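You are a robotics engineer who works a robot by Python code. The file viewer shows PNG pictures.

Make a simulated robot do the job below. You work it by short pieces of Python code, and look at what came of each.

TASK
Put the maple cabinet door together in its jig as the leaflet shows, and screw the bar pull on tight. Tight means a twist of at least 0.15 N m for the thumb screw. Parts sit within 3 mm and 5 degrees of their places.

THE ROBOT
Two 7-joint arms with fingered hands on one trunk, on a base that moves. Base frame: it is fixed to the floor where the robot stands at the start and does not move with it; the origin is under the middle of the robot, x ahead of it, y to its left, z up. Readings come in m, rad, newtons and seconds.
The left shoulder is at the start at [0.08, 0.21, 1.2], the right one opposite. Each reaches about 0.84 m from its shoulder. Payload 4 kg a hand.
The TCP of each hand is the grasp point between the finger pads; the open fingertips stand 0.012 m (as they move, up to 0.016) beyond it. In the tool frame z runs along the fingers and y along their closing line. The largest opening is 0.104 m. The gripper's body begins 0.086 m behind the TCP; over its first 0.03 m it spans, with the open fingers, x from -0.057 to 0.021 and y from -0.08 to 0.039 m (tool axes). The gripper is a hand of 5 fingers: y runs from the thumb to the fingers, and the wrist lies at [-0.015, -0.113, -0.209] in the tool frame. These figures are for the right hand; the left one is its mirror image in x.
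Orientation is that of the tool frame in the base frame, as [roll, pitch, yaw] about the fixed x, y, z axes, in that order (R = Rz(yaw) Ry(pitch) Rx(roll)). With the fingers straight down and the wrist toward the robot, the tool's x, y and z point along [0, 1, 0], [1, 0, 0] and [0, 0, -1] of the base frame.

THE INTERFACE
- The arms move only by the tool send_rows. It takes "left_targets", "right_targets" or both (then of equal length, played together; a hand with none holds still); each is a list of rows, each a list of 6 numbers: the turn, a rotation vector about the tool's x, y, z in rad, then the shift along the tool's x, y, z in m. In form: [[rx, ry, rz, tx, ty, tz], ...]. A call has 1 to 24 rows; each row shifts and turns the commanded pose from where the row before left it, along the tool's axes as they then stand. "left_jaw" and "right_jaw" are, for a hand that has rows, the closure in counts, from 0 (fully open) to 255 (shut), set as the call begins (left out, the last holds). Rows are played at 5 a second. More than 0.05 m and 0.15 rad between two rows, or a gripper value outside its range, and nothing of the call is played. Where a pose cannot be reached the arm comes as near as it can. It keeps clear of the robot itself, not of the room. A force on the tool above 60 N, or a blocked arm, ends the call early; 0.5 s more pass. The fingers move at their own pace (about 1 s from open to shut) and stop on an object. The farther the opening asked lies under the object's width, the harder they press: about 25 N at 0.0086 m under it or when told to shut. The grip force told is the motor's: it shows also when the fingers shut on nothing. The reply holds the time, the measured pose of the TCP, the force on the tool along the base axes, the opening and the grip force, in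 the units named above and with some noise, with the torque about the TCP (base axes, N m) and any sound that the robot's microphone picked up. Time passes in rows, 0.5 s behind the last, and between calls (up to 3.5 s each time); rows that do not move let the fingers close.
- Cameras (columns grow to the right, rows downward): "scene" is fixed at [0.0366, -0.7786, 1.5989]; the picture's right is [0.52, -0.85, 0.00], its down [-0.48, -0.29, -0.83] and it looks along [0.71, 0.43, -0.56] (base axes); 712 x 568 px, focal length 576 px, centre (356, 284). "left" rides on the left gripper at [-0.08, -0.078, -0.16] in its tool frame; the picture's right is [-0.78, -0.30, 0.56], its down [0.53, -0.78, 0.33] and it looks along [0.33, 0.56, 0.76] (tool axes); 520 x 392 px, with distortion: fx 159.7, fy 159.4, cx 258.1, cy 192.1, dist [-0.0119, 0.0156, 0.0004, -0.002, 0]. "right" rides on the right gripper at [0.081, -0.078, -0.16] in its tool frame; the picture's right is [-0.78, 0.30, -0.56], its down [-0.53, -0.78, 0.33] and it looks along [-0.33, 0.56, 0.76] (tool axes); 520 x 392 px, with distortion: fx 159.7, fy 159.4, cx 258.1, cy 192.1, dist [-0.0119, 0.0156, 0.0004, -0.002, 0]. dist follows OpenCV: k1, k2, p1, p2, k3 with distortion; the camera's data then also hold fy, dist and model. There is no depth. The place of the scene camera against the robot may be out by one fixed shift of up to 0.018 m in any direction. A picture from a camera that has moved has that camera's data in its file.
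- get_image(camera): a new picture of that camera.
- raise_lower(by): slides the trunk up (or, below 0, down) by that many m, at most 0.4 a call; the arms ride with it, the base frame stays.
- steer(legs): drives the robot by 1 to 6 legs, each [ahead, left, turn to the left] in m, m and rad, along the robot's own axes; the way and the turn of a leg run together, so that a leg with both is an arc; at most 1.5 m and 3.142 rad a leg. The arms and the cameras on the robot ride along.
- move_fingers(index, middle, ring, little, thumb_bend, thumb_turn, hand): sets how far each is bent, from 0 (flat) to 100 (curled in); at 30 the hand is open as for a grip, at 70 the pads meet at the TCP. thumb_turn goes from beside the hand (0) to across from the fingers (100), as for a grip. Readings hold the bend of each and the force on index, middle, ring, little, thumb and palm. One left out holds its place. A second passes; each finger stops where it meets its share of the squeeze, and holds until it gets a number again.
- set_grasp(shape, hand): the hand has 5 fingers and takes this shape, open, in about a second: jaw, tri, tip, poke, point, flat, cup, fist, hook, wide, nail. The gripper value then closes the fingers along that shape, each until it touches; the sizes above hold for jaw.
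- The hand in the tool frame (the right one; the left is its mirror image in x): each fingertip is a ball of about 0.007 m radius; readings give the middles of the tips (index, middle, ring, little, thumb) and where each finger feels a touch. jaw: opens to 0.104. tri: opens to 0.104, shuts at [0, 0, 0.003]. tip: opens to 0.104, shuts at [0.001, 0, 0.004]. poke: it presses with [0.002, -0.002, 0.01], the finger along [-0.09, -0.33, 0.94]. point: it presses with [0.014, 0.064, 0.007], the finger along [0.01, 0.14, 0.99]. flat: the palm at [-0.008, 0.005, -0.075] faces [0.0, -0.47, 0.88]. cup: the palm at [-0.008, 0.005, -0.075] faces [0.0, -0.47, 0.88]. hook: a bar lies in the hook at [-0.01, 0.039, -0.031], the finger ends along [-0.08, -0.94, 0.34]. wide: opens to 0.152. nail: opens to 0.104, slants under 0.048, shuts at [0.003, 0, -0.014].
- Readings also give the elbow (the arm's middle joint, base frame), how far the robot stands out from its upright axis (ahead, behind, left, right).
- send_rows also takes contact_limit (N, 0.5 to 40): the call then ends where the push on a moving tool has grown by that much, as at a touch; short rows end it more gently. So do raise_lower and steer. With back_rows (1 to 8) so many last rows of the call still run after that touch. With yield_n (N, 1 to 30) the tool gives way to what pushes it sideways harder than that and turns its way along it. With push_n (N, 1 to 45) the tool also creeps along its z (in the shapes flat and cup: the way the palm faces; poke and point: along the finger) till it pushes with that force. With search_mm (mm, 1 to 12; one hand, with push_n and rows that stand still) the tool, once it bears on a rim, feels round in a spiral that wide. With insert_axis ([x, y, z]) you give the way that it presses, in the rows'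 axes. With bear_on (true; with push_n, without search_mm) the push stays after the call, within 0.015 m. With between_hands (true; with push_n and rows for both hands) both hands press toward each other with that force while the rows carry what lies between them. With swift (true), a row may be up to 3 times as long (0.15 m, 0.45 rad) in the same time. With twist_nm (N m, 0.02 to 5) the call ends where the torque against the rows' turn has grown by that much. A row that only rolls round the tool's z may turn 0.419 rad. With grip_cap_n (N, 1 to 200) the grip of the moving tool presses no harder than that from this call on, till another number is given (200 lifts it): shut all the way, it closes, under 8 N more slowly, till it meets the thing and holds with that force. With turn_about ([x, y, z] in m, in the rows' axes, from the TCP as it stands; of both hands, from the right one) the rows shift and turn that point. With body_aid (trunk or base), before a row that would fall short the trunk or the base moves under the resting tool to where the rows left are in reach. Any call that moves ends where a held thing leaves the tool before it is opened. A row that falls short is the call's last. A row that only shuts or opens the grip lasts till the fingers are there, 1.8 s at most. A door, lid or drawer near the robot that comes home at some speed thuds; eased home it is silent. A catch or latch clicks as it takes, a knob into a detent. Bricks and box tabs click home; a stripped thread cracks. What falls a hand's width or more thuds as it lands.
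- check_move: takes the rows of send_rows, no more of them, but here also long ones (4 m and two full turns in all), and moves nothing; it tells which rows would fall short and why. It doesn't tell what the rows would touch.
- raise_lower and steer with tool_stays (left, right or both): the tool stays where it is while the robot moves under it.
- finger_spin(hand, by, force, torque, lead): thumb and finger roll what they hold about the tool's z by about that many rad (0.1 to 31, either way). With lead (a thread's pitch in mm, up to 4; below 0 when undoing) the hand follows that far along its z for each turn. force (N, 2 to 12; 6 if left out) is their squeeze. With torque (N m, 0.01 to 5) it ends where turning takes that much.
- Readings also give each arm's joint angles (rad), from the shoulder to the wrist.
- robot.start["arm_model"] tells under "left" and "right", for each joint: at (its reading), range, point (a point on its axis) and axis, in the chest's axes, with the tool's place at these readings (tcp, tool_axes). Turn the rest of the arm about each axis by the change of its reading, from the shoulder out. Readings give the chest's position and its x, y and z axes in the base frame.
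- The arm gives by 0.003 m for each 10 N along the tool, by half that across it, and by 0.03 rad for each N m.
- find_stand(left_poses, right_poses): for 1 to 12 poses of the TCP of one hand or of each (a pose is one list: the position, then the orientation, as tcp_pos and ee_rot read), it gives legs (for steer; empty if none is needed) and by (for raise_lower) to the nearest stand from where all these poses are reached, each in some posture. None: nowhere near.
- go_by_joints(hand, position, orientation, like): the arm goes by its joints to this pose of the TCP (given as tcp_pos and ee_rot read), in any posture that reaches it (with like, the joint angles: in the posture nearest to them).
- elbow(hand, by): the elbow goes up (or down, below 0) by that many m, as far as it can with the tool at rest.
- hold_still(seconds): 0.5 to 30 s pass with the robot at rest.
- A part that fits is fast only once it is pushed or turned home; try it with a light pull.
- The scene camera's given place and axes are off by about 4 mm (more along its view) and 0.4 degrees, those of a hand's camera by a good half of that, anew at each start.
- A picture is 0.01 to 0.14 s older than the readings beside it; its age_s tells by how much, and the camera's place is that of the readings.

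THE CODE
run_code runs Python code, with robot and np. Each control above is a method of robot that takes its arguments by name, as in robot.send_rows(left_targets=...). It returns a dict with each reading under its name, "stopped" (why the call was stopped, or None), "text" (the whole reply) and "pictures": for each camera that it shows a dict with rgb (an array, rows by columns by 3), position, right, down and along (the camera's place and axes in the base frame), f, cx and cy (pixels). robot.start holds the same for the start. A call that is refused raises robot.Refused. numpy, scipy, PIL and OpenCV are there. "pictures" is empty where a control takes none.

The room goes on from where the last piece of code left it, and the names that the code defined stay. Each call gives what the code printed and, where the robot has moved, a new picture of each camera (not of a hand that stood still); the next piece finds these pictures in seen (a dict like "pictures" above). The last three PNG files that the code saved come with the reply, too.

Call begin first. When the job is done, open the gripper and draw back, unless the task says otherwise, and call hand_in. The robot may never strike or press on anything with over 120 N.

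Request:
begin()

```text
The code runs in /workdir/runs/start0.
time: 0.0
left_tcp_pos: [0.547, 0.009, 1.1808]
left_ee_rot: [-3.14, -0.002, 1.571]
left_ft_force: [0.0, -0.6, -0.2]
left_torque: [-0.01, 0.0, -0.02]
left_opening: 0.1036
left_grasp_force: 0.0
left_shape: jaw
left_bend: [30.0, 30.0, 30.0, 30.0, 30.0, 97.0]
left_finger forces: [0.1, 0.1, 0.0, 0.0, 0.0, 0.0]
left_fingertips: [[-0.0057, 0.0579, 0.002], [0.0111, 0.0589, 0.0039], [0.0278, 0.0598, 0.0003], [0.0429, 0.0567, -0.0184], [0.0007, -0.0586, 0.002]]
left_joint angles: [-0.653, 1.353, 0.246, 1.372, -0.611, -2.014, 0.058]
left_elbow: [0.3094, 0.0336, 1.1159]
right_tcp_pos: [0.3097, -0.6298, 1.1578]
right_ee_rot: [-3.14, -0.003, 1.571]
right_ft_force: [-0.2, -0.8, -0.3]
right_torque: [0.02, -0.02, -0.01]
right_opening: 0.1036
right_grasp_force: 0.1
right_shape: jaw
right_bend: [30.0, 30.0, 30.0, 30.0, 30.0, 97.0]
right_finger forces: [0.1, 0.0, 0.0, 0.0, 0.1, 0.0]
right_fingertips: [[0.0055, 0.0573, 0.003], [-0.0109, 0.0587, 0.0043], [-0.0276, 0.0596, -0.0003], [-0.0427, 0.0567, -0.0199], [-0.0002, -0.0597, 0.002]]
right_joint angles: [1.669, 1.457, -0.623, 1.176, 1.421, -1.836, -0.565]
right_elbow: [0.0402, -0.5022, 1.1493]
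trunk travel left (down, up): [-0.575, 0.265]
robot x, y, heading: [-0.0022, -0.0025, 0.005]
stands out: [0.623, 0.27, 0.298, 0.693]
chest position: [0.002, -0.0024, 1.1992]
chest axes: [[1.0, 0.0, -0.002], [0.0, 1.0, 0.0022], [0.002, -0.0022, 1.0]]
at 0 s; pictures: scene, right, left
```

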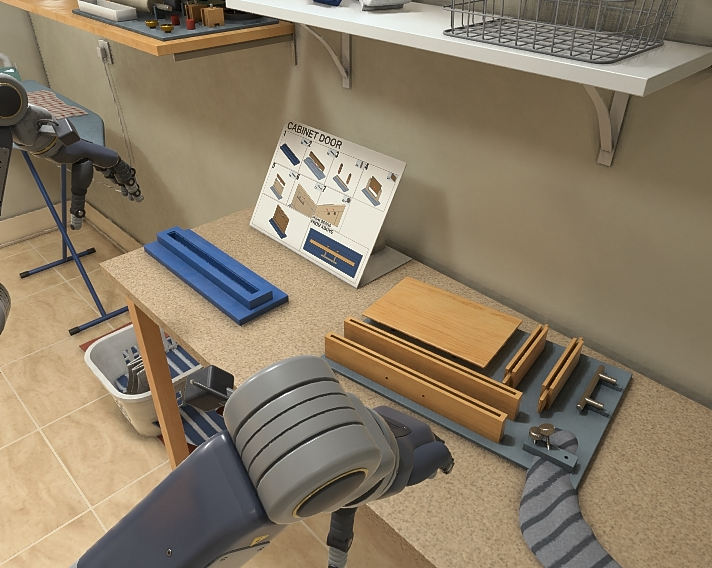

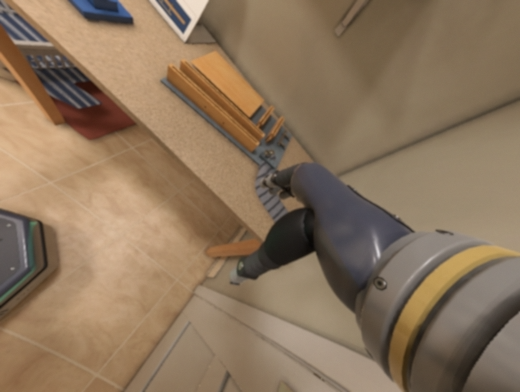

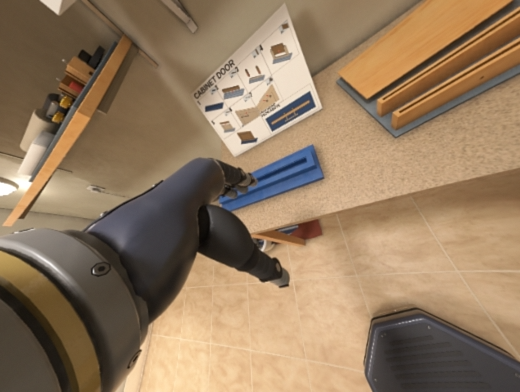

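```python
from PIL import Image
import cv2, os, json
print(os.getcwd())
print(robot.start.keys())
for k,v in robot.start['pictures'].items():
    print(k, {a:(b if a!='rgb' else b.shape) for a,b in v.items()})
print(robot.start['arm_model'])
def crop(p, box, s, name):
    im=Image.fromarray(p['rgb'] if isinstance(p,dict) else p).crop(box)
    im=im.resize((int(im.width*s),int(im.height*s)),Image.LANCZOS); im.save(name)
P=robot.start['pictures']
crop(P['scene'],(240,110,420,300),6,'a.png')
crop(P['scene'],(310,260,650,510),4,'b.png')
crop(P['left'],(180,0,340,170),6,'c.png')
```

```text
/workdir/runs/start0
dict_keys(['stopped', 'text', 'time', 'left_tcp_pos', 'left_ee_rot', 'left_ft_force', 'left_torque', 'left_opening', 'left_grasp_force', 'left_shape', 'left_bend', 'left_finger forces', 'left_fingertips', 'left_joint angles', 'left_elbow', 'right_tcp_pos', 'right_ee_rot', 'right_ft_force', 'right_torque', 'right_opening', 'right_grasp_force', 'right_shape', 'right_bend', 'right_finger forces', 'right_fingertips', 'right_joint angles', 'right_elbow', 'trunk travel left (down, up)', 'robot x, y, heading', 'stands out', 'chest position', 'chest axes', 'pictures', 'arm_model'])
scene {'position': array([ 0.0366, -0.7786,  1.5989]), 'right': array([ 0.5193, -0.8546,  0.    ]), 'down': array([-0.4763, -0.2894, -0.8303]), 'along': array([ 0.7095,  0.4312, -0.5573]), 'f': 575.7, 'cx': 356.0, 'cy': 284.0, 'age_s': 0.022, 'rgb': (568, 712, 3)}
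right {'position': array([ 0.2334, -0.5496,  1.3172]), 'right': array([ 0.2976, -0.7762,  0.5559]), 'down': array([-0.7776, -0.5348, -0.3305]), 'along': array([ 0.5537, -0.334 , -0.7628]), 'f': 159.7, 'cx': 258.1, 'cy': 192.1, 'fy': 159.4, 'dist': array([-0.0119,  0.0156,  0.0004, -0.002 ,  0.    ]), 'model': 'radial', 'age_s': 0.019, 'rgb': (392, 520, 3)}
left {'position': array([ 0.4695, -0.0707,  1.3394]), 'right': array([-0.2975, -0.7751, -0.5575]), 'down': array([-0.7782,  0.5352, -0.3288]), 'along': array([ 0.5532,  0.336 , -0.7622]), 'f': 159.7, 'cx': 258.1, 'cy': 192.1, 'fy': 159.4, 'dist': array([-0.0119,  0.0156,  0.0004, -0.002 ,  0.    ]), 'model': 'radial', 'age_s': 0.05, 'rgb': (392, 520, 3)}
{'left': {'at': [-0.65223, 1.3535, 0.24609, 1.372, -0.61156, -2.01428, 0.05847], 'range': [[-1.8675, 1.8675], [-1.15192, 2.16421], [-2.56563, 2.56563], [0.03491, 2.56563], [-2.86234, 2.86234], [-2.00713, 2.00713], [-3.00197, 3.00197]], 'point': [[0.0774, 0.2128, 0.0698], [0.0776, 0.2126, -0.0002], [0.1474, 0.1592, -0.0193], [0.3042, 0.0333, -0.083], [0.3343, 0.0404, 0.0101], [0.428, 0.0302, 0.191], [0.4703, 0.0301, 0.1352]], 'axis': [[-0.002, 0.0022, 1.0], [-0.607, -0.7947, 0.0005], [-0.7765, 0.5932, 0.2127], [-0.5475, -0.8021, 0.2385], [-0.4592, 0.0498, -0.8869], [-0.0466, -0.9984, -0.0319], [-0.6042, 0.0027, 0.7968]], 'slides': [False, False, False, False, False, False, False], 'tcp': [0.5421, 0.0145, -0.0178], 'tool_axes': [[0.0001, 1.0, -0.0034], [1.0, 0.0, 0.003], [0.003, -0.0034, -1.0]]}, 'right': {'at': [1.66801, 1.4577, -0.62378, 1.1767, 1.41983, -1.83696, -0.56549], 'range': [[-1.8675, 1.8675], [-1.15192, 2.16421], [-2.56563, 2.56563], [0.03491, 2.56563], [-2.86234, 2.86234], [-2.00713, 2.00713], [-3.00197, 3.00197]], 'point': [[0.0774, -0.2072, 0.0707], [0.0775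, -0.2074, 0.0007], [0.0689, -0.2964, -0.0093], [0.0373, -0.5012, -0.0487], [0.0905, -0.5335, 0.0271], [0.1905, -0.6385, 0.1706], [0.2328, -0.6387, 0.1148]], 'axis': [[0.002, -0.0022, -1.0], [-0.9953, 0.097, -0.0022], [-0.0961, -0.9892, -0.1109], [-0.8154, 0.0144, 0.5787], [0.4901, -0.5147, 0.7035], [-0.4271, -0.8453, -0.321], [0.6042, -0.0027, -0.7968]], 'slides': [False, False, False, False, False, False, False], 'tcp': [0.3046, -0.6242, -0.0384], 'tool_axes': [[0.0001, 1.0, -0.0033], [1.0, -0.0001, 0.003], [0.003, -0.0033, -1.0]]}}
at 0 s; pictures: a.png, b.png, c.png
```

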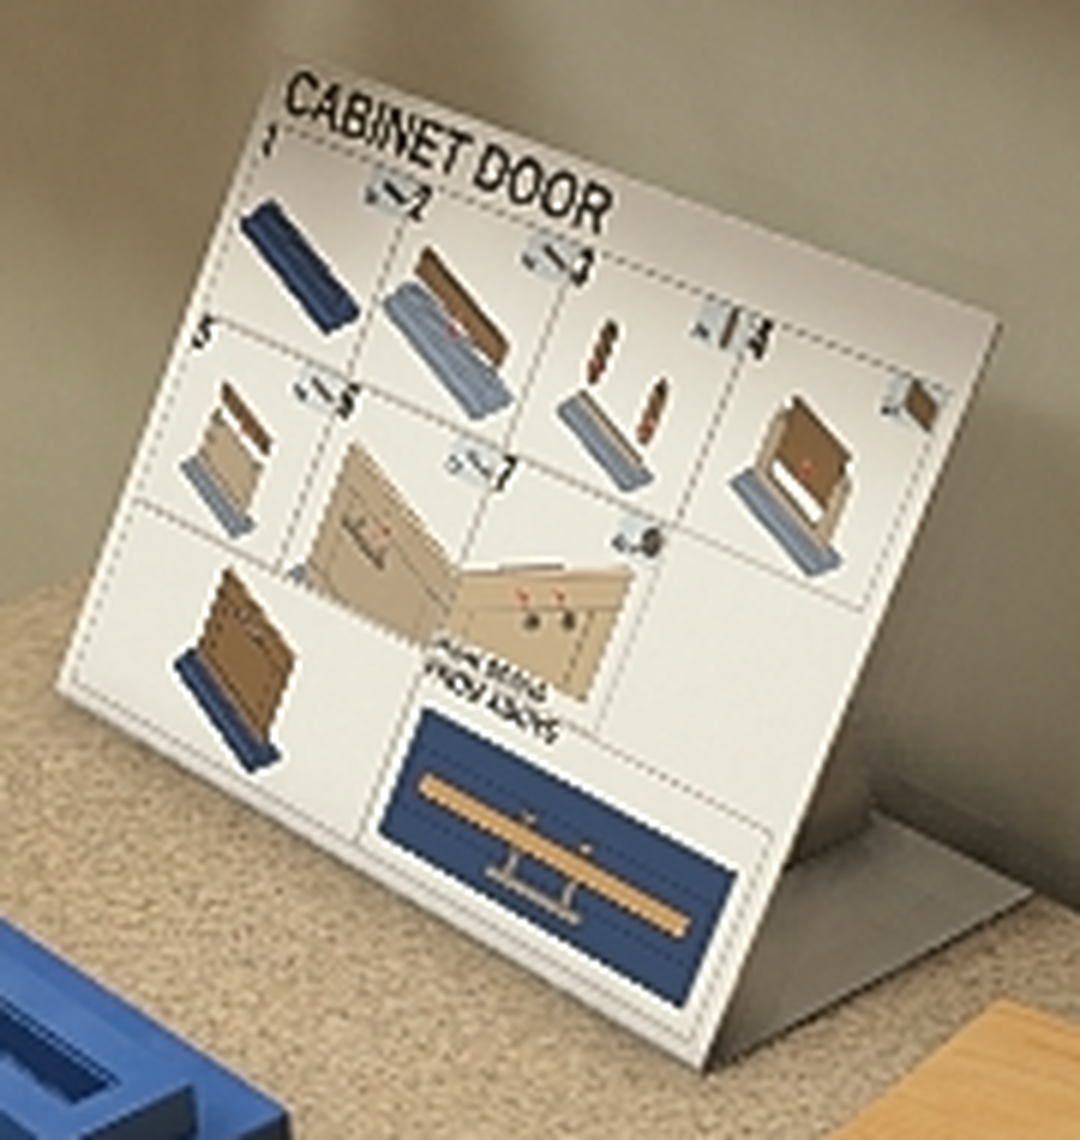

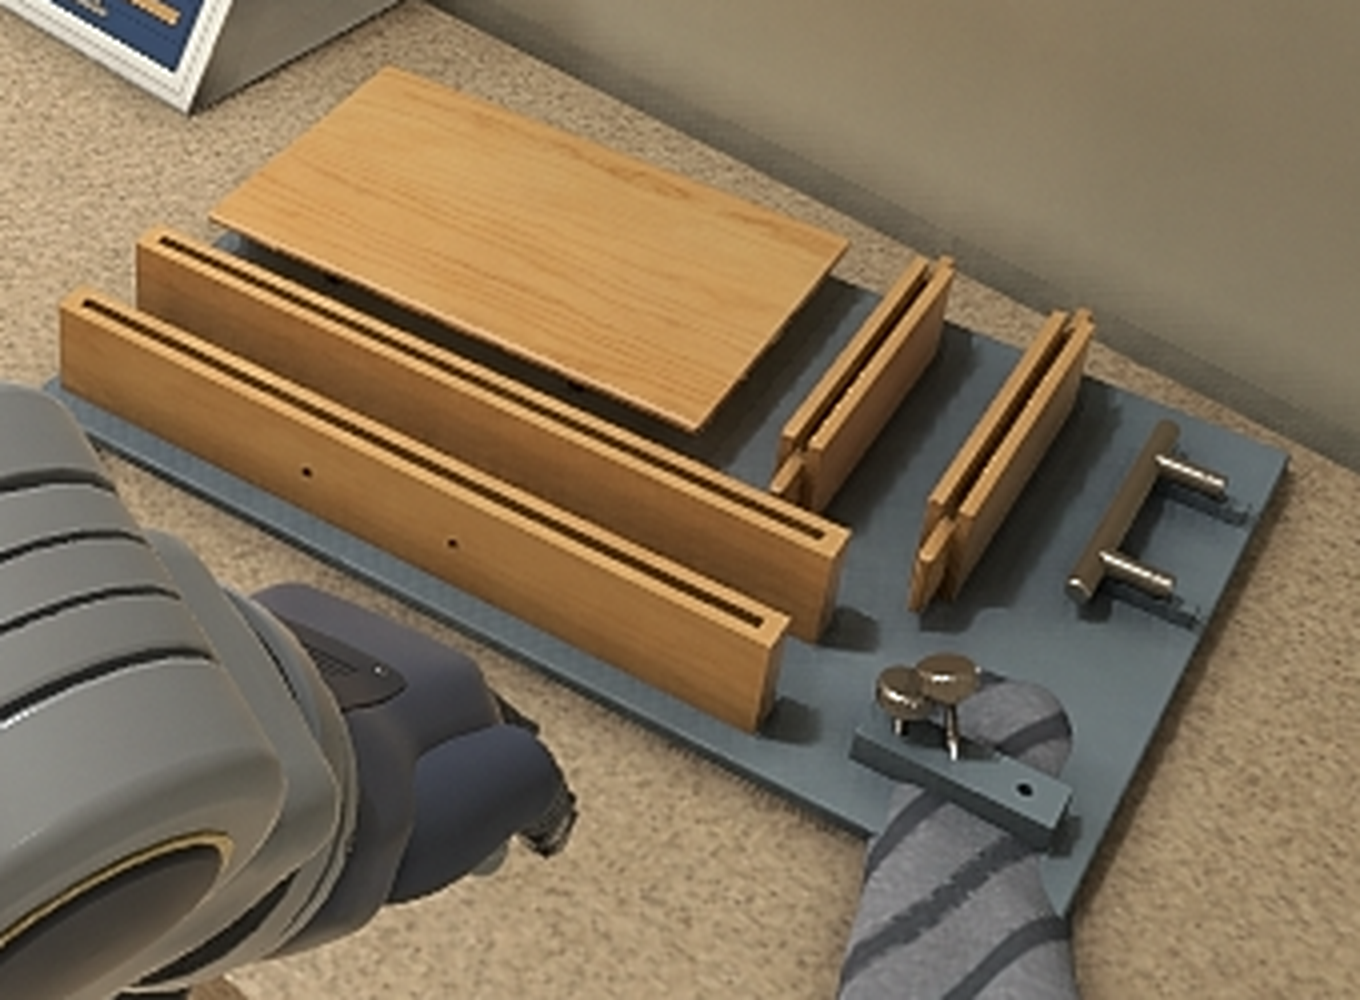

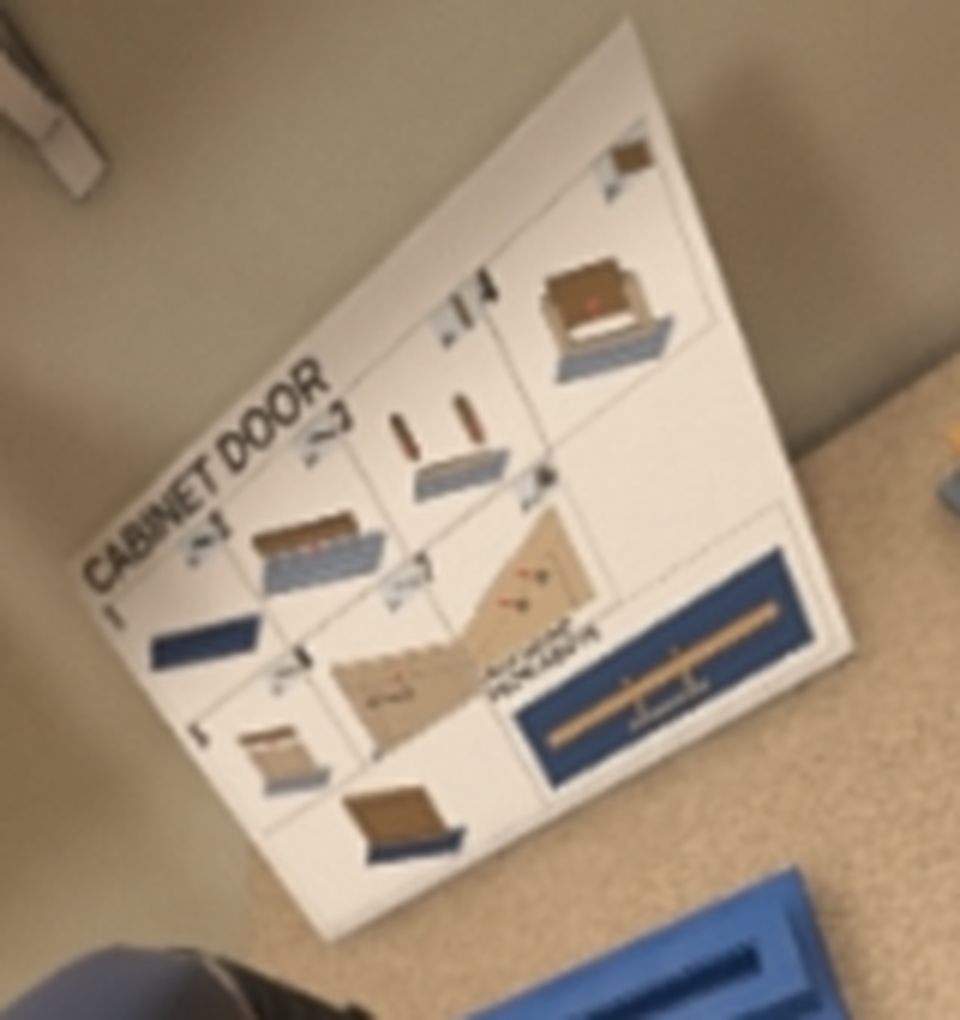

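```python
from scipy.spatial.transform import Rotation as Rot
np.set_printoptions(precision=4,suppress=True,linewidth=160)
def ray(p,u,v):
    if 'dist' in p:
        K=np.array([[p['f'],0,p['cx']],[0,p['fy'],p['cy']],[0,0,1.]])
        x,y=cv2.undistortPoints(np.array([[[u,v]]],float),K,np.array(p['dist'],float))[0,0]
    else:
        x,y=(u-p['cx'])/p['f'],(v-p['cy'])/p['f']
    d=x*np.array(p['right'])+y*np.array(p['down'])+np.array(p['along'])
    return np.array(p['position']),d/np.linalg.norm(d)
def proj(p,X):
    X=np.atleast_2d(np.array(X,float))-p['position']
    c=np.stack([X@p['right'],X@p['down'],X@p['along']],1)
    if 'dist' in p:
        K=np.array([[p['f'],0,p['cx']],[0,p['fy'],p['cy']],[0,0,1.]])
        return cv2.projectPoints(c,np.zeros(3),np.zeros(3),K,np.array(p['dist'],float))[0][:,0]
    return np.stack([p['cx']+p['f']*c[:,0]/c[:,2],p['cy']+p['f']*c[:,1]/c[:,2]],1)
def onz(p,u,v,z):
    o,d=ray(p,u,v); return o+d*(z-o[2])/d[2]
def onplane(p,u,v,p0,n):
    o,d=ray(p,u,v); n=np.array(n,float); return o+d*((np.array(p0)-o)@n)/(d@n)
def tri(obs):
    A=np.zeros((3,3));b=np.zeros(3);rs=[]
    for p,u,v in obs:
        o,d=ray(p,u,v);M=np.eye(3)-np.outer(d,d);A+=M;b+=M@o;rs.append((o,M))
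    X=np.linalg.solve(A,b)
    return X,np.array([np.linalg.norm(M@(X-o)) for o,M in rs])
S0,L0,R0=P['scene'],P['left'],P['right']
print('leaflet TR',tri([(S0,406.8,163),(L0,284.5,3)]))
print('leaflet BR',tri([(S0,357.5,288.5),(L0,322.5,108)]))
print('leaflet BL',tri([(S0,249.5,225),(L0,235,157)]))
print('leaflet TL',tri([(S0,287,119),(L0,192,92)]))
print('jig far right',tri([(S0,288,296),(L0,312.5,144.5)]))
print('jig near right',tri([(S0,241,320),(L0,324,177)]))
print('panel near left',tri([(S0,362,314),(L0,366,99)]))
print('panel far left',tri([(S0,407,277),(L0,339,73)]))
crop(P['left'],(300,0,520,170),5,'c.png')
crop(P['scene'],(130,210,310,340),6,'a.png')
```

```text
leaflet TR (array([ 1.1028, -0.2595,  1.1257]), array([0.0036, 0.0036]))
leaflet BR (array([ 0.9591, -0.2228,  0.8654]), array([0.0016, 0.0016]))
leaflet BL (array([1.0713, 0.1882, 0.8615]), array([0.0003, 0.0003]))
leaflet TL (array([1.1844, 0.1247, 1.1356]), array([0.0042, 0.0042]))
jig far right (array([ 0.8378, -0.1188,  0.8786]), array([0.0008, 0.0008]))
jig near right (array([ 0.7136, -0.089 ,  0.8791]), array([0.0028, 0.0028]))
panel near left (array([ 0.8424, -0.3039,  0.8993]), array([0.0013, 0.0013]))
panel far left (array([ 1.0065, -0.3214,  0.9025]), array([0.0006, 0.0006]))
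at 0 s; pictures: c.png, a.png
```

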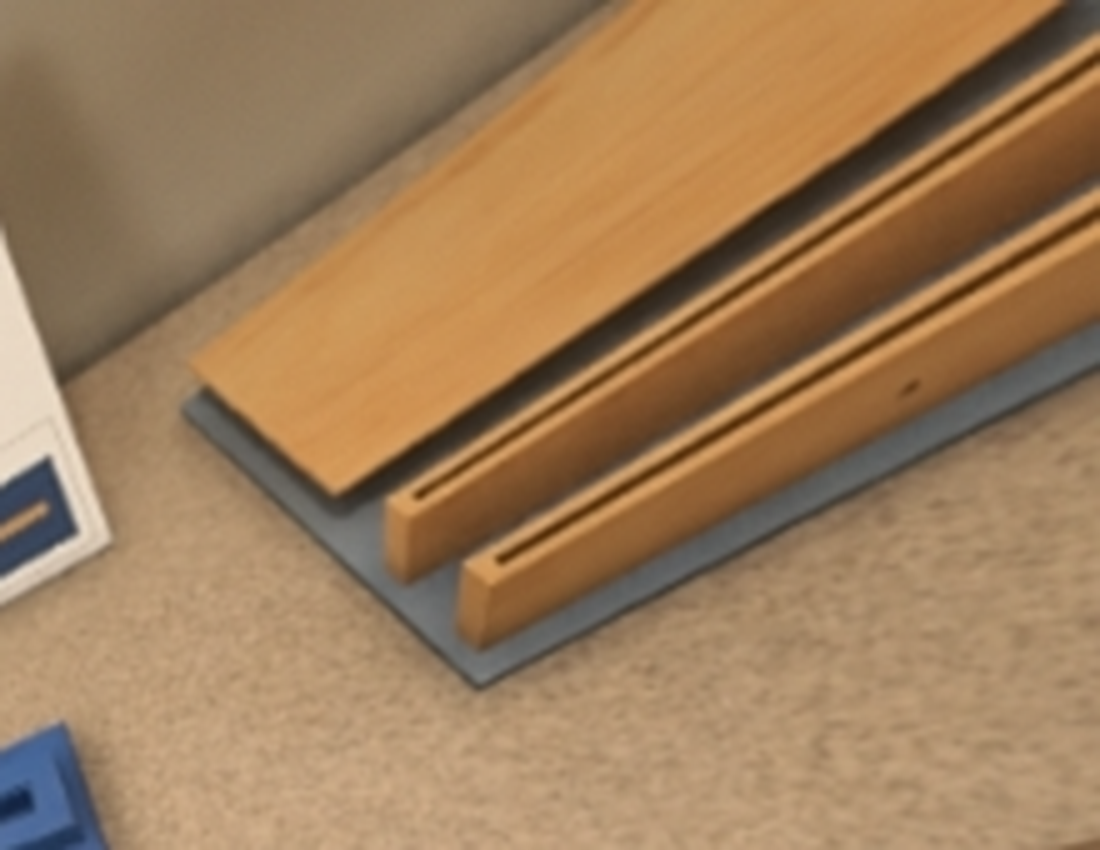

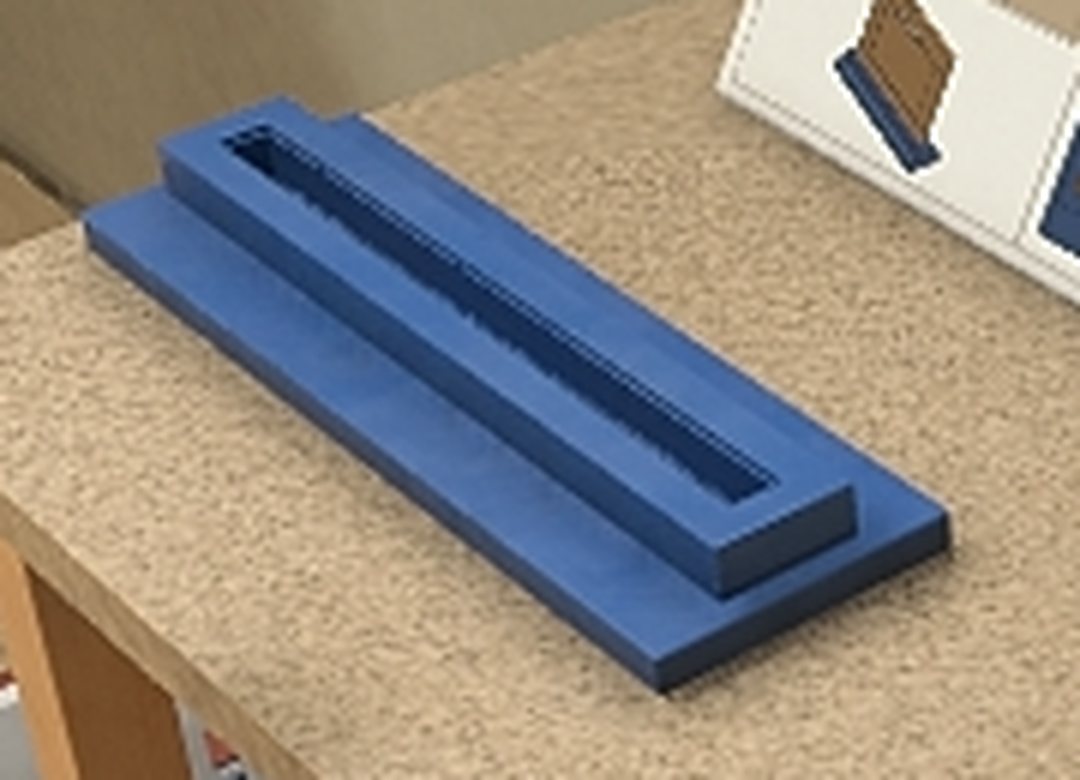

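```python
zt=0.862
for n,(u,v,z) in dict(tabFL=(100,264,zt),tabFront=(400,533,zt),tabFront2=(175,354,zt),tabBL=(247,209,zt),tabBack=(700,407,zt),tabBack2=(412,260,zt),
    jigNL=(144,246,zt+.014),jigFL=(190,229,zt+.014),jigNR=(240,320,zt+.014),jigFR=(288,295,zt+.014),
    trayFR=(632,374,zt+.008),trayNL=(322,355,zt+.008),st1L=(325,335,zt+.058),st1R=(502,418,zt+.058),st2L=(344,320,zt+.058),st2R=(518,396,zt+.058),
    panNL=(362,314,.9),panNR=(484,367,.9),panFR=(522,320,.9),panFL=(407,277,.9),
    r1n=(510,371,zt+.058),r1f=(544,325,zt+.058),r2n=(546,387,zt+.058),r2f=(578,338,zt+.058),
    barn=(580,406,zt+.025),barf=(602,366,zt+.025),sc1=(535,431,zt+.05),sc2=(547,427,zt+.06)).items():
    print(n,onz(S0,u,v,z))
crop(P['right'],(150,30,320,230),6,'c.png')
crop(P['scene'],(490,330,650,500),7,'a.png')
```

```text
tabFL [0.727  0.3666 0.862 ]
tabFront [ 0.4734 -0.585   0.862 ]
tabFront2 [ 0.5833 -0.0345  0.862 ]
tabBL [1.1412 0.2562 0.862 ]
tabBack [ 0.9574 -0.9203  0.862 ]
tabBack2 [ 1.1361 -0.2709  0.862 ]
jigNL [0.8274 0.322  0.876 ]
jigFL [0.952  0.2881 0.876 ]
jigNR [ 0.719  -0.0841  0.876 ]
jigFR [ 0.8426 -0.1144  0.876 ]
trayFR [ 0.9744 -0.8038  0.87  ]
trayNL [ 0.7217 -0.2858  0.87  ]
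st1L [ 0.7246 -0.2926  0.92  ]
st1R [ 0.6972 -0.6455  0.92  ]
st2L [ 0.782  -0.2984  0.92  ]
st2R [ 0.7572 -0.6516  0.92  ]
panNL [ 0.8397 -0.3047  0.9   ]
panNR [ 0.8173 -0.5727  0.9   ]
panFR [ 0.9882 -0.5874  0.9   ]
panFL [ 1.0089 -0.3201  0.9   ]
r1n [ 0.8086 -0.6206  0.92  ]
r1f [ 0.9674 -0.6338  0.92  ]
r2n [ 0.8019 -0.6849  0.92  ]
r2f [ 0.9612 -0.699   0.92  ]
barn [ 0.8236 -0.7423  0.887 ]
barf [ 0.9466 -0.7525  0.887 ]
sc1 [ 0.7057 -0.6968  0.912 ]
sc2 [ 0.7134 -0.7114  0.922 ]
at 0 s; pictures: c.png, a.png
```

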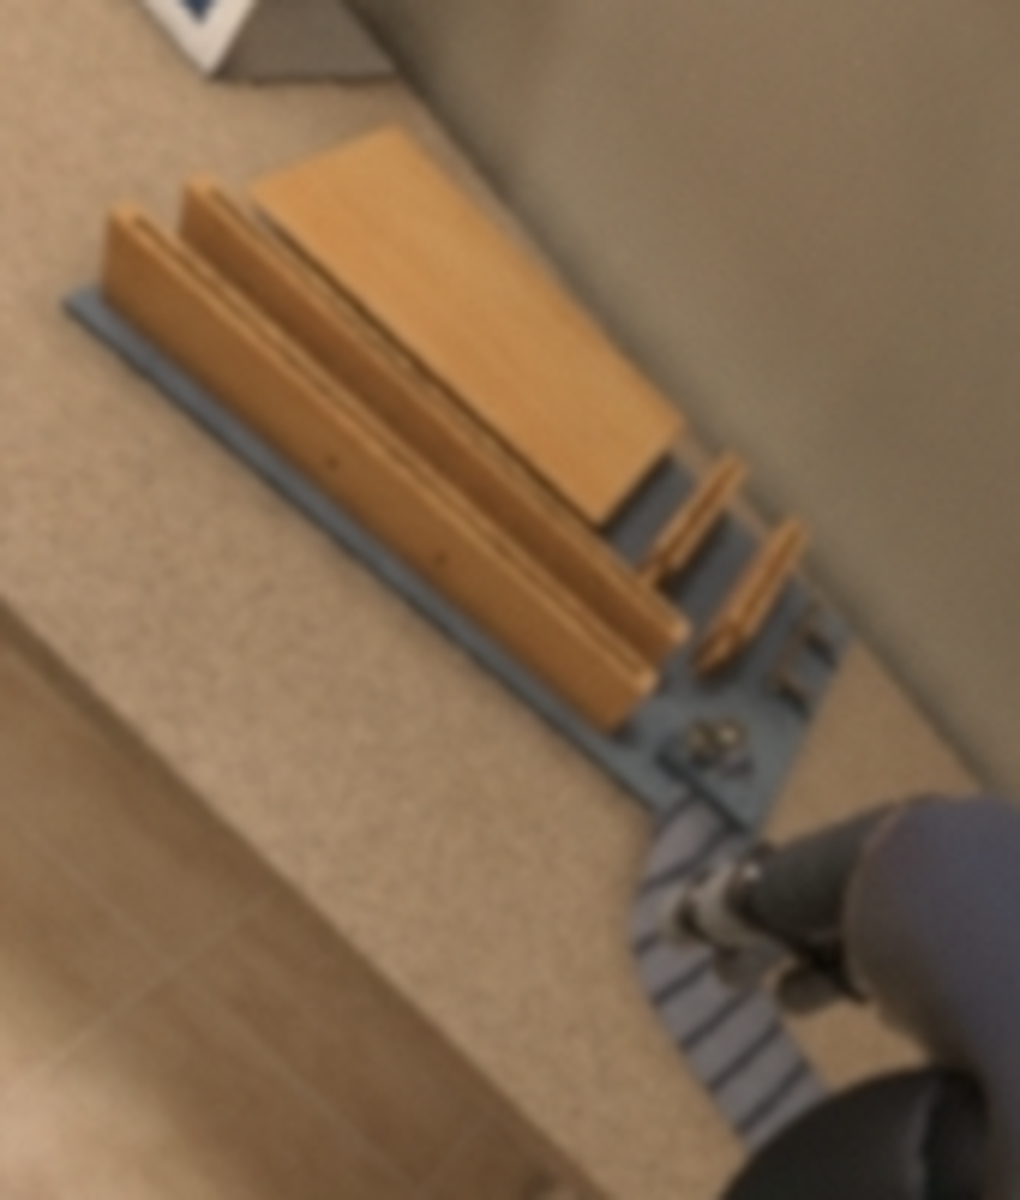

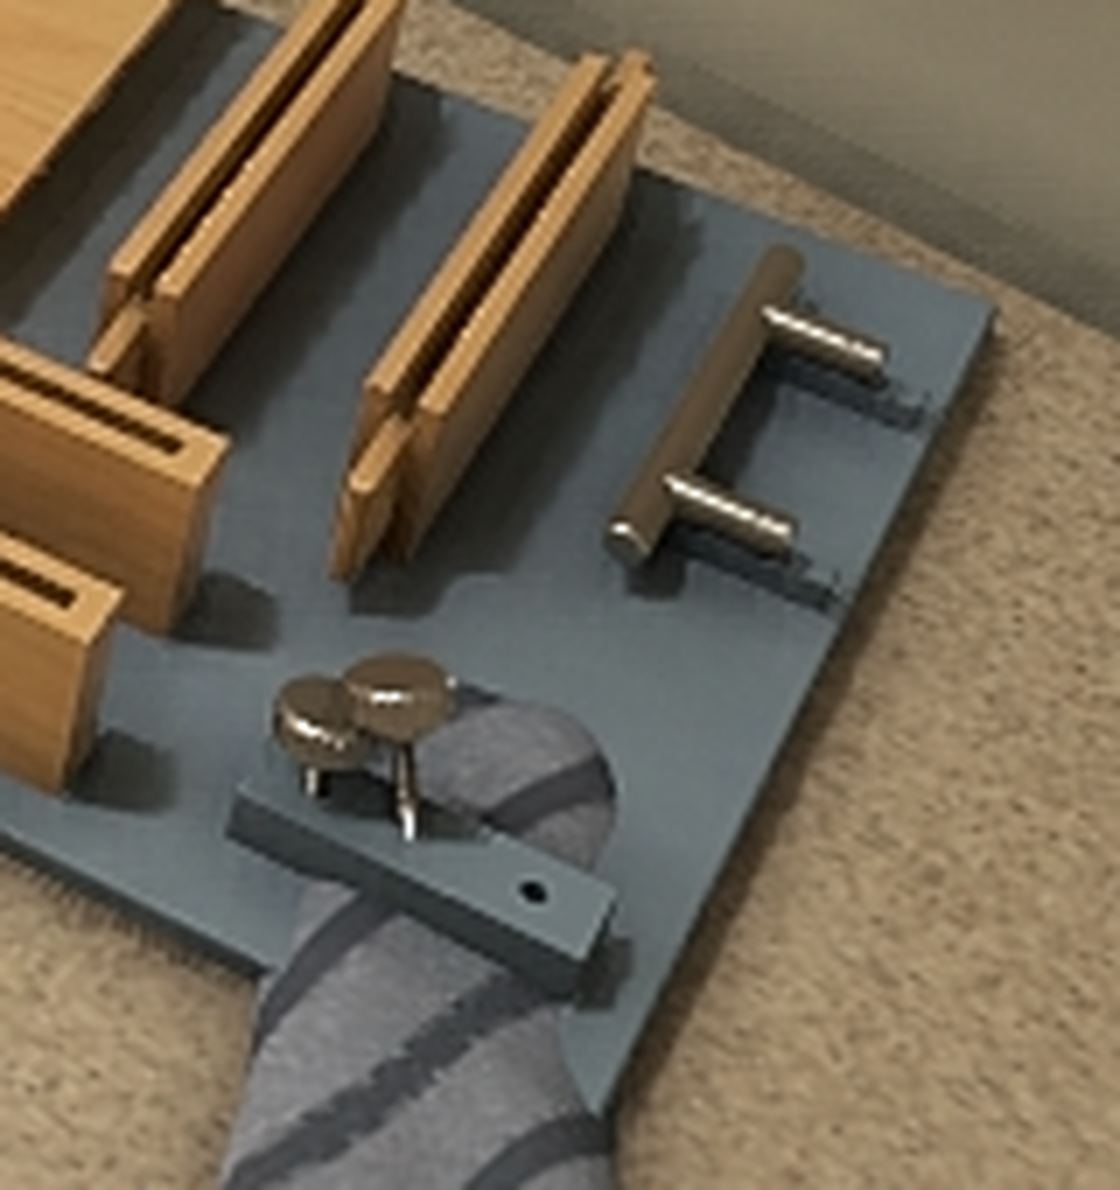

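```python
import time
A_=-0.26
N_=np.array([np.cos(A_),np.sin(A_),0]);T_=np.array([-np.sin(A_),np.cos(A_),0]);Z_=np.array([0,0,1.])
RT=np.stack([N_,T_,Z_],1)
def W(n,t,z): return RT@np.array([n,t,z])
def TT(p): return RT.T@np.array(p)
for n,(u,v) in dict(brk1bot=(604,165),brk1top=(622,95),brk2bot=(347,87),brk2top=(347,35),shelfback=(711,50),woodback=(293,25),woodbrk=(295,63)).items():
    print(n,TT(onplane(S0,u,v,W(1.165,0,0),N_)))
zs=onplane(S0,622,95,W(1.165,0,0),N_)[2]
for n,(u,v) in dict(shelfFR=(644,96),shelfFL=(226,8)).items(): print(n,TT(onz(S0,u,v,zs)))
for n,(u,v) in dict(woodFR=(158,52),woodBR=(293,33),woodFL=(50,22)).items(): print(n,[TT(onz(S0,u,v,z)) for z in (1.2,1.3,1.4)])
for n,(u,v) in dict(ironfoot1=(20,275),ironfoot2=(95,252),ironfoot3=(70,332),ironfoot4=(128,309),wallfloor=(95,222),wallfloor2=(135,255),wf3=(10,245)).items(): print(n,TT(onz(S0,u,v,0.01)))
for n,(u,v) in dict(base1=(372,320),base2=(412,309),base3=(366,375)).items(): print(n,[onz(L0,u,v,z) for z in (.15,.25,.3)])
for n,(u,v) in dict(base1=(42,226),base2=(47,265)).items(): print(n,[onz(R0,u,v,z) for z in (.15,.25,.3)])
print(tri([(S0,158,52),(L0,124,37)]))
print([m for m in dir(robot) if not m.startswith('_')])
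```

```text
brk1bot [ 1.165  -0.3733  1.2276]
brk1top [ 1.165  -0.3737  1.3432]
brk2bot [1.165  0.2559 1.2339]
brk2top [1.165  0.2544 1.3467]
shelfback [ 1.165  -0.4779  1.4253]
woodback [1.165  0.4452 1.3438]
woodbrk [1.165  0.4457 1.2559]
shelfFR [ 1.1844 -0.3998  1.3432]
shelfFL [1.194  0.7797 1.3432]
woodFR [array([1.0992, 1.0469, 1.2   ]), array([0.8827, 0.5982, 1.3   ]), array([0.6662, 0.1495, 1.4   ])]
woodBR [array([1.592 , 0.9935, 1.2   ]), array([1.2519, 0.5582, 1.3   ]), array([0.9119, 0.1229, 1.4   ])]
woodFL [array([1.0512, 1.8139, 1.2   ]), array([0.8467, 1.1729, 1.3   ]), array([0.6422, 0.5319, 1.4   ])]
ironfoot1 [0.7017 2.2037 0.01  ]
ironfoot2 [1.0721 2.1645 0.01  ]
ironfoot3 [0.7026 1.5636 0.01  ]
ironfoot4 [0.9647 1.5488 0.01  ]
wallfloor [1.2178 2.5046 0.01  ]
wallfloor2 [1.2134 1.9854 0.01  ]
wf3 [0.766  2.5628 0.01  ]
base1 [array([0.2354, 0.106 , 0.15  ]), array([0.255 , 0.0911, 0.25  ]), array([0.2649, 0.0837, 0.3   ])]
base2 [array([ 0.2409, -0.0837,  0.15  ]), array([ 0.2602, -0.0826,  0.25  ]), array([ 0.2698, -0.0821,  0.3   ])]
base3 [array([0.0601, 0.2633, 0.15  ]), array([0.0945, 0.2352, 0.25  ]), array([0.1117, 0.2212, 0.3   ])]
base1 [array([ 0.2371, -0.1217,  0.15  ]), array([ 0.2368, -0.1584,  0.25  ]), array([ 0.2367, -0.1767,  0.3   ])]
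base2 [array([ 0.1119, -0.2474,  0.15  ]), array([ 0.1224, -0.2733,  0.25  ]), array([ 0.1276, -0.2863,  0.3   ])]
(array([0.7286, 0.016 , 1.3635]), array([0.0245, 0.0245]))
['Refused', 'start']
at 0 s; pictures: none, as the robot has not moved
```

```python
for n,(u,v) in dict(w1=(195,290),w2=(128,391),w3=(360,391),leg=(212,252)).items(): print(n,TT(onz(R0,u,v,0.0)))
for n,(u,v) in dict(w1=(0,240),w2=(115,330),leg=(303,243)).items(): print(n,TT(onz(L0,u,v,0.0)))
lib=r'''
ST={'r':robot.start}
LOG=[]
def upd(r):
    ST['r']=r
    LOG.append({k:v for k,v in r.items() if k!='pictures'})
    return r
def Rm(e): return Rot.from_euler('xyz',e).as_matrix()
def eul(R): return [float(x) for x in Rot.from_matrix(R).as_euler('xyz')]
def pose(h,r=None):
    r=r or ST['r']; return np.array(r[h+'_tcp_pos'],float),Rm(r[h+'_ee_rot'])
def rv(ax,ang): 
    ax=np.array(ax,float); return Rot.from_rotvec(ax/np.linalg.norm(ax)*ang).as_matrix()
def mkrows(p0,R0,p1,R1,step=0.04,astep=0.13,n=None):
    d=np.array(p1)-p0; w=Rot.from_matrix(R0.T@R1).as_rotvec()
    if n is None: n=max(1,int(np.ceil(max(np.linalg.norm(d)/step,np.linalg.norm(w)/astep))))
    rows=[];R=R0.copy();dR=Rot.from_rotvec(w/n).as_matrix()
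    for i in range(n):
        rows.append([float(x) for x in np.r_[w/n,R.T@d/n]]); R=R@dR
    return rows
def brief(h,r=None):
    r=r or ST['r'];p,R=pose(h,r)
    print(h,'T',TT(p),'z',TT(R[:,2]).round(3),'y',TT(R[:,1]).round(3),'F',TT(r[h+'_ft_force']).round(1),'M',TT(r[h+'_torque']).round(2),'op',r[h+'_opening'],'gf',r[h+'_grasp_force'],'| stop:',r.get('stopped'))
def extra(r):
    ks=[k for k in r.keys()]
    for l in r['text'].split('\n'):
        k=l.split(':')[0]
        if k not in robot.start: print('  >',l)
'''
exec(lib); open('lib1.py','w').write(lib)
AM=robot.start['arm_model']
def fk(h,q,full=False):
    m=AM[h];R=np.eye(3);t=np.zeros(3);pts=[];axs=[];fr=[]
    for i in range(7):
        a=np.array(m['axis'][i]);a=a/np.linalg.norm(a);p=np.array(m['point'][i])
        pts.append(R@p+t);axs.append(R@a)
        Ri=Rot.from_rotvec(a*(q[i]-m['at'][i])).as_matrix()
        t=t+R@(p-Ri@p);R=R@Ri;fr.append((R,t))
    P_=R@np.array(m['tcp'])+t;Rt=R@np.array(m['tool_axes']).T
    return (P_,Rt,np.array(pts),np.array(axs)) if full else (P_,Rt)
for h in('left','right'):
    p,R,pts,axs=fk(h,AM[h]['at'],True);print(p,R,np.linalg.norm(pts[3]-pts[1]),np.linalg.norm(pts[5]-pts[3]),R.T@(pts[5]-p),R.T@axs[6])
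    print(fk(h,np.zeros(7),True))
r=robot.check_move(left_targets=[[0,0,0,0,0.1,0]]);print(r['text'], r.keys())
```

```text
w1 [ 0.4248 -0.8658  0.    ]
w2 [-0.0397 -0.8967  0.    ]
w3 [ 0.659  -2.8389  0.    ]
leg [ 0.6809 -0.7926 -0.    ]
w1 [ 38.7608 208.415    0.    ]
w2 [-0.0804  3.5837  0.    ]
leg [0.653  0.4908 0.    ]
[ 0.5421  0.0145 -0.0178] [[ 0.0001  1.      0.003 ]
 [ 1.      0.     -0.0034]
 [-0.0034  0.003  -1.    ]] 0.3005859111801483 0.30068596575164597 [ 0.015  -0.1135 -0.2092] [-0.0001 -0.6018 -0.7986]
(array([ 0.044 ,  0.1957, -0.8355]), array([[ 0.0002,  0.7999, -0.6002],
       [ 1.    , -0.0014, -0.0017],
       [-0.0023, -0.6002, -0.7999]]), array([[ 0.0774,  0.2128,  0.0698],
       [ 0.0776,  0.2126, -0.0002],
       [ 0.0778,  0.2124, -0.0901],
       [ 0.0582,  0.212 , -0.3002],
       [ 0.0784,  0.2117, -0.3962],
       [ 0.0788,  0.2112, -0.6001],
       [ 0.0789,  0.2112, -0.6702]]), array([[-0.002 ,  0.0022,  1.    ],
       [-0.0001, -1.    ,  0.0022],
       [-0.002 ,  0.0021,  1.    ],
       [-0.0001, -1.    ,  0.0022],
       [-0.0021,  0.0023,  1.    ],
       [-0.0001, -1.    ,  0.0022],
       [-0.002 ,  0.0022,  1.    ]]))
[ 0.3046 -0.6242 -0.0384] [[ 0.0001  1.      0.003 ]
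 [ 1.     -0.0001 -0.0033]
 [-0.0033  0.003  -1.    ]] 0.30062408419818926 0.30068924157674815 [-0.015  -0.1135 -0.2093] [-0.      0.6018  0.7986]
(array([ 0.0438, -0.1943, -0.8348]), array([[-0.0001,  0.7998, -0.6003],
       [ 1.    , -0.0014, -0.0019],
       [-0.0023, -0.6003, -0.7998]]), array([[ 0.0774, -0.2072,  0.0707],
       [ 0.0776, -0.2074,  0.0007],
       [ 0.0777, -0.2075, -0.0893],
       [ 0.0582, -0.208 , -0.2993],
       [ 0.0784, -0.2082, -0.3953],
       [ 0.0787, -0.2087, -0.5993],
       [ 0.0789, -0.2089, -0.6693]]), array([[ 0.002 , -0.0022, -1.    ],
       [ 0.0001, -1.    ,  0.0022],
       [ 0.002 , -0.0021, -1.    ],
       [ 0.    , -1.    ,  0.0022],
       [ 0.0019, -0.0023, -1.    ],
       [-0.    , -1.    ,  0.0024],
       [ 0.0019, -0.0024, -1.    ]]))
every row is in reach
left fingertips at the last pose, as now bent (base frame): [[0.704, 0.005, 1.177], [0.705, 0.022, 1.176], [0.706, 0.039, 1.18], [0.703, 0.054, 1.199], [0.587, 0.011, 1.178]] dict_keys(['stopped', 'text', 'every row is in reach', 'left fingertips at the last pose, as now bent (base frame)', 'pictures'])
at 0 s; pictures: scene
```

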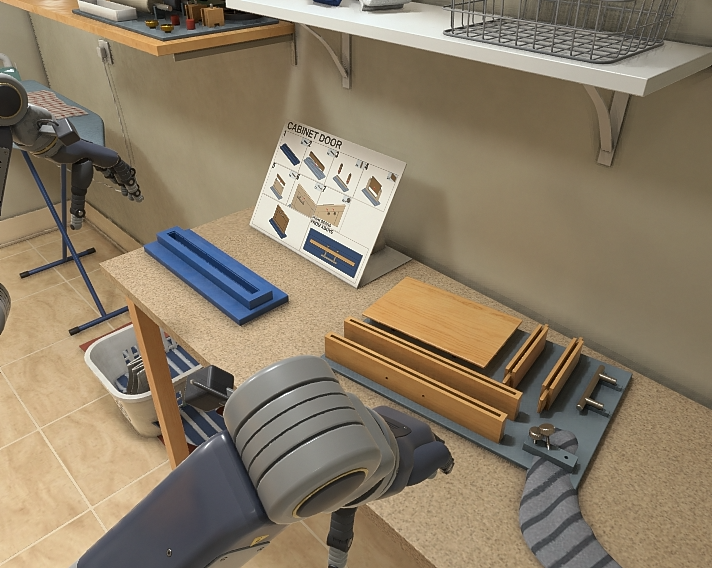

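```python
r=upd(robot.steer(legs=[[0,0.05,0],[0,0,-0.265],[0.15,0,0]]))
print(r['text'])
```

```text
time: 3.5
left_tcp_pos: [0.6753, -0.1234, 1.1811]
left_ee_rot: [-3.14, 0.0, 1.304]
left_ft_force: [-0.1, 0.1, 0.5]
left_torque: [-0.01, 0.0, -0.02]
left_opening: 0.1036
left_grasp_force: 0.0
left_shape: jaw
left_bend: [30.0, 30.0, 30.0, 30.0, 30.0, 97.0]
left_finger forces: [0.0, 0.0, 0.0, 0.0, 0.1, 0.0]
left_fingertips: [[-0.0057, 0.0579, 0.002], [0.0111, 0.0589, 0.0039], [0.0278, 0.0598, 0.0003], [0.0429, 0.0567, -0.0184], [0.0007, -0.0586, 0.002]]
left_joint angles: [-0.653, 1.354, 0.246, 1.372, -0.613, -2.016, 0.058]
left_elbow: [0.4485, -0.0386, 1.1166]
right_tcp_pos: [0.2779, -0.6766, 1.1575]
right_ee_rot: [-3.137, -0.002, 1.305]
right_ft_force: [0.5, 0.1, -0.4]
right_torque: [0.01, -0.03, -0.01]
right_opening: 0.1034
right_grasp_force: 0.0
right_shape: jaw
right_bend: [30.0, 30.0, 30.0, 30.0, 30.0, 97.0]
right_finger forces: [0.1, 0.0, 0.0, 0.0, 0.0, 0.1]
right_fingertips: [[0.0055, 0.0573, 0.003], [-0.0109, 0.0587, 0.0043], [-0.0276, 0.0596, -0.0003], [-0.0427, 0.0567, -0.0199], [-0.0002, -0.0597, 0.002]]
right_joint angles: [1.669, 1.457, -0.623, 1.175, 1.421, -1.838, -0.565]
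right_elbow: [0.0516, -0.4845, 1.1494]
trunk travel left (down, up): [-0.575, 0.265]
robot x, y, heading: [0.14, 0.0122, -0.266]
stands out: [0.623, 0.27, 0.298, 0.693]
chest position: [0.146, 0.0087, 1.2]
chest axes: [[0.9651, -0.2617, -0.0023], [0.2617, 0.9651, 0.0022], [0.0017, -0.0027, 1.0]]
at 4 s; pictures: scene, right, left
```

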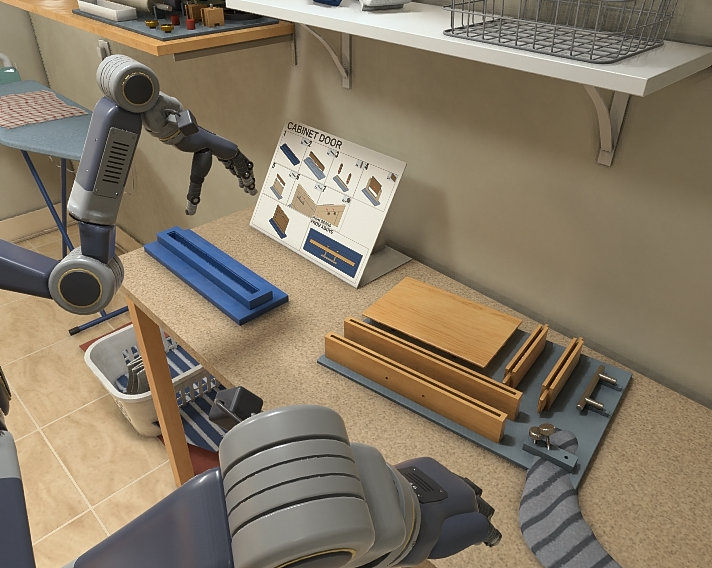

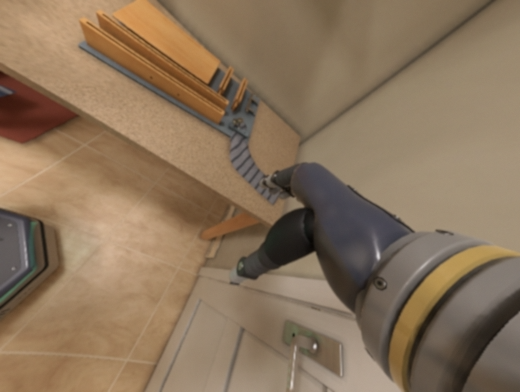

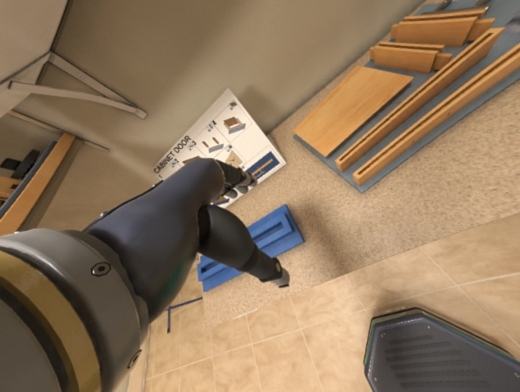

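```python
P1=dict(seen)
def chest(r=None):
    r=r or ST['r']; return np.array(r['chest position']),np.array(r['chest axes']).T
def fkw(h,q,ch=None):
    c,Rc=ch or chest();p,R,pts,axs=fk(h,q,True)
    return c+Rc@p,Rc@R,pts@Rc.T+c,axs@Rc.T
def up(p,s): 
    return np.array(Image.fromarray(p['rgb']).resize((p['rgb'].shape[1]*s,p['rgb'].shape[0]*s),Image.LANCZOS))
im=up(P1['scene'],2)
for h in('left','right'):
    p,R,pts,axs=fkw(h,ST['r'][h+'_joint angles']);print(p-pose(h)[0])
    for X,rad in [(pts[1],.06),(pts[3],.06),(pts[5],.05),(pts[6],.04),(p,.005),(P1[h]['position'],.025)]:
        uv=proj(P1['scene'],X)[0];d=(X-S0['position'])@S0['along']
        if d>0.05: cv2.circle(im,tuple(((uv+.5)*2).astype(int)),int(rad*575.7/d*2),(0,255,0),1)
Image.fromarray(im).save('a.png')
L1=P1['left']
crop(L1,(0,0,260,260),4,'b.png')
crop(S0,(0,0,400,130),3.5,'c.png')
```

```text
[-0.0028  0.0044 -0.0001]
[-0.002   0.0033  0.0018]
at 4 s; pictures: a.png, b.png, c.png
```

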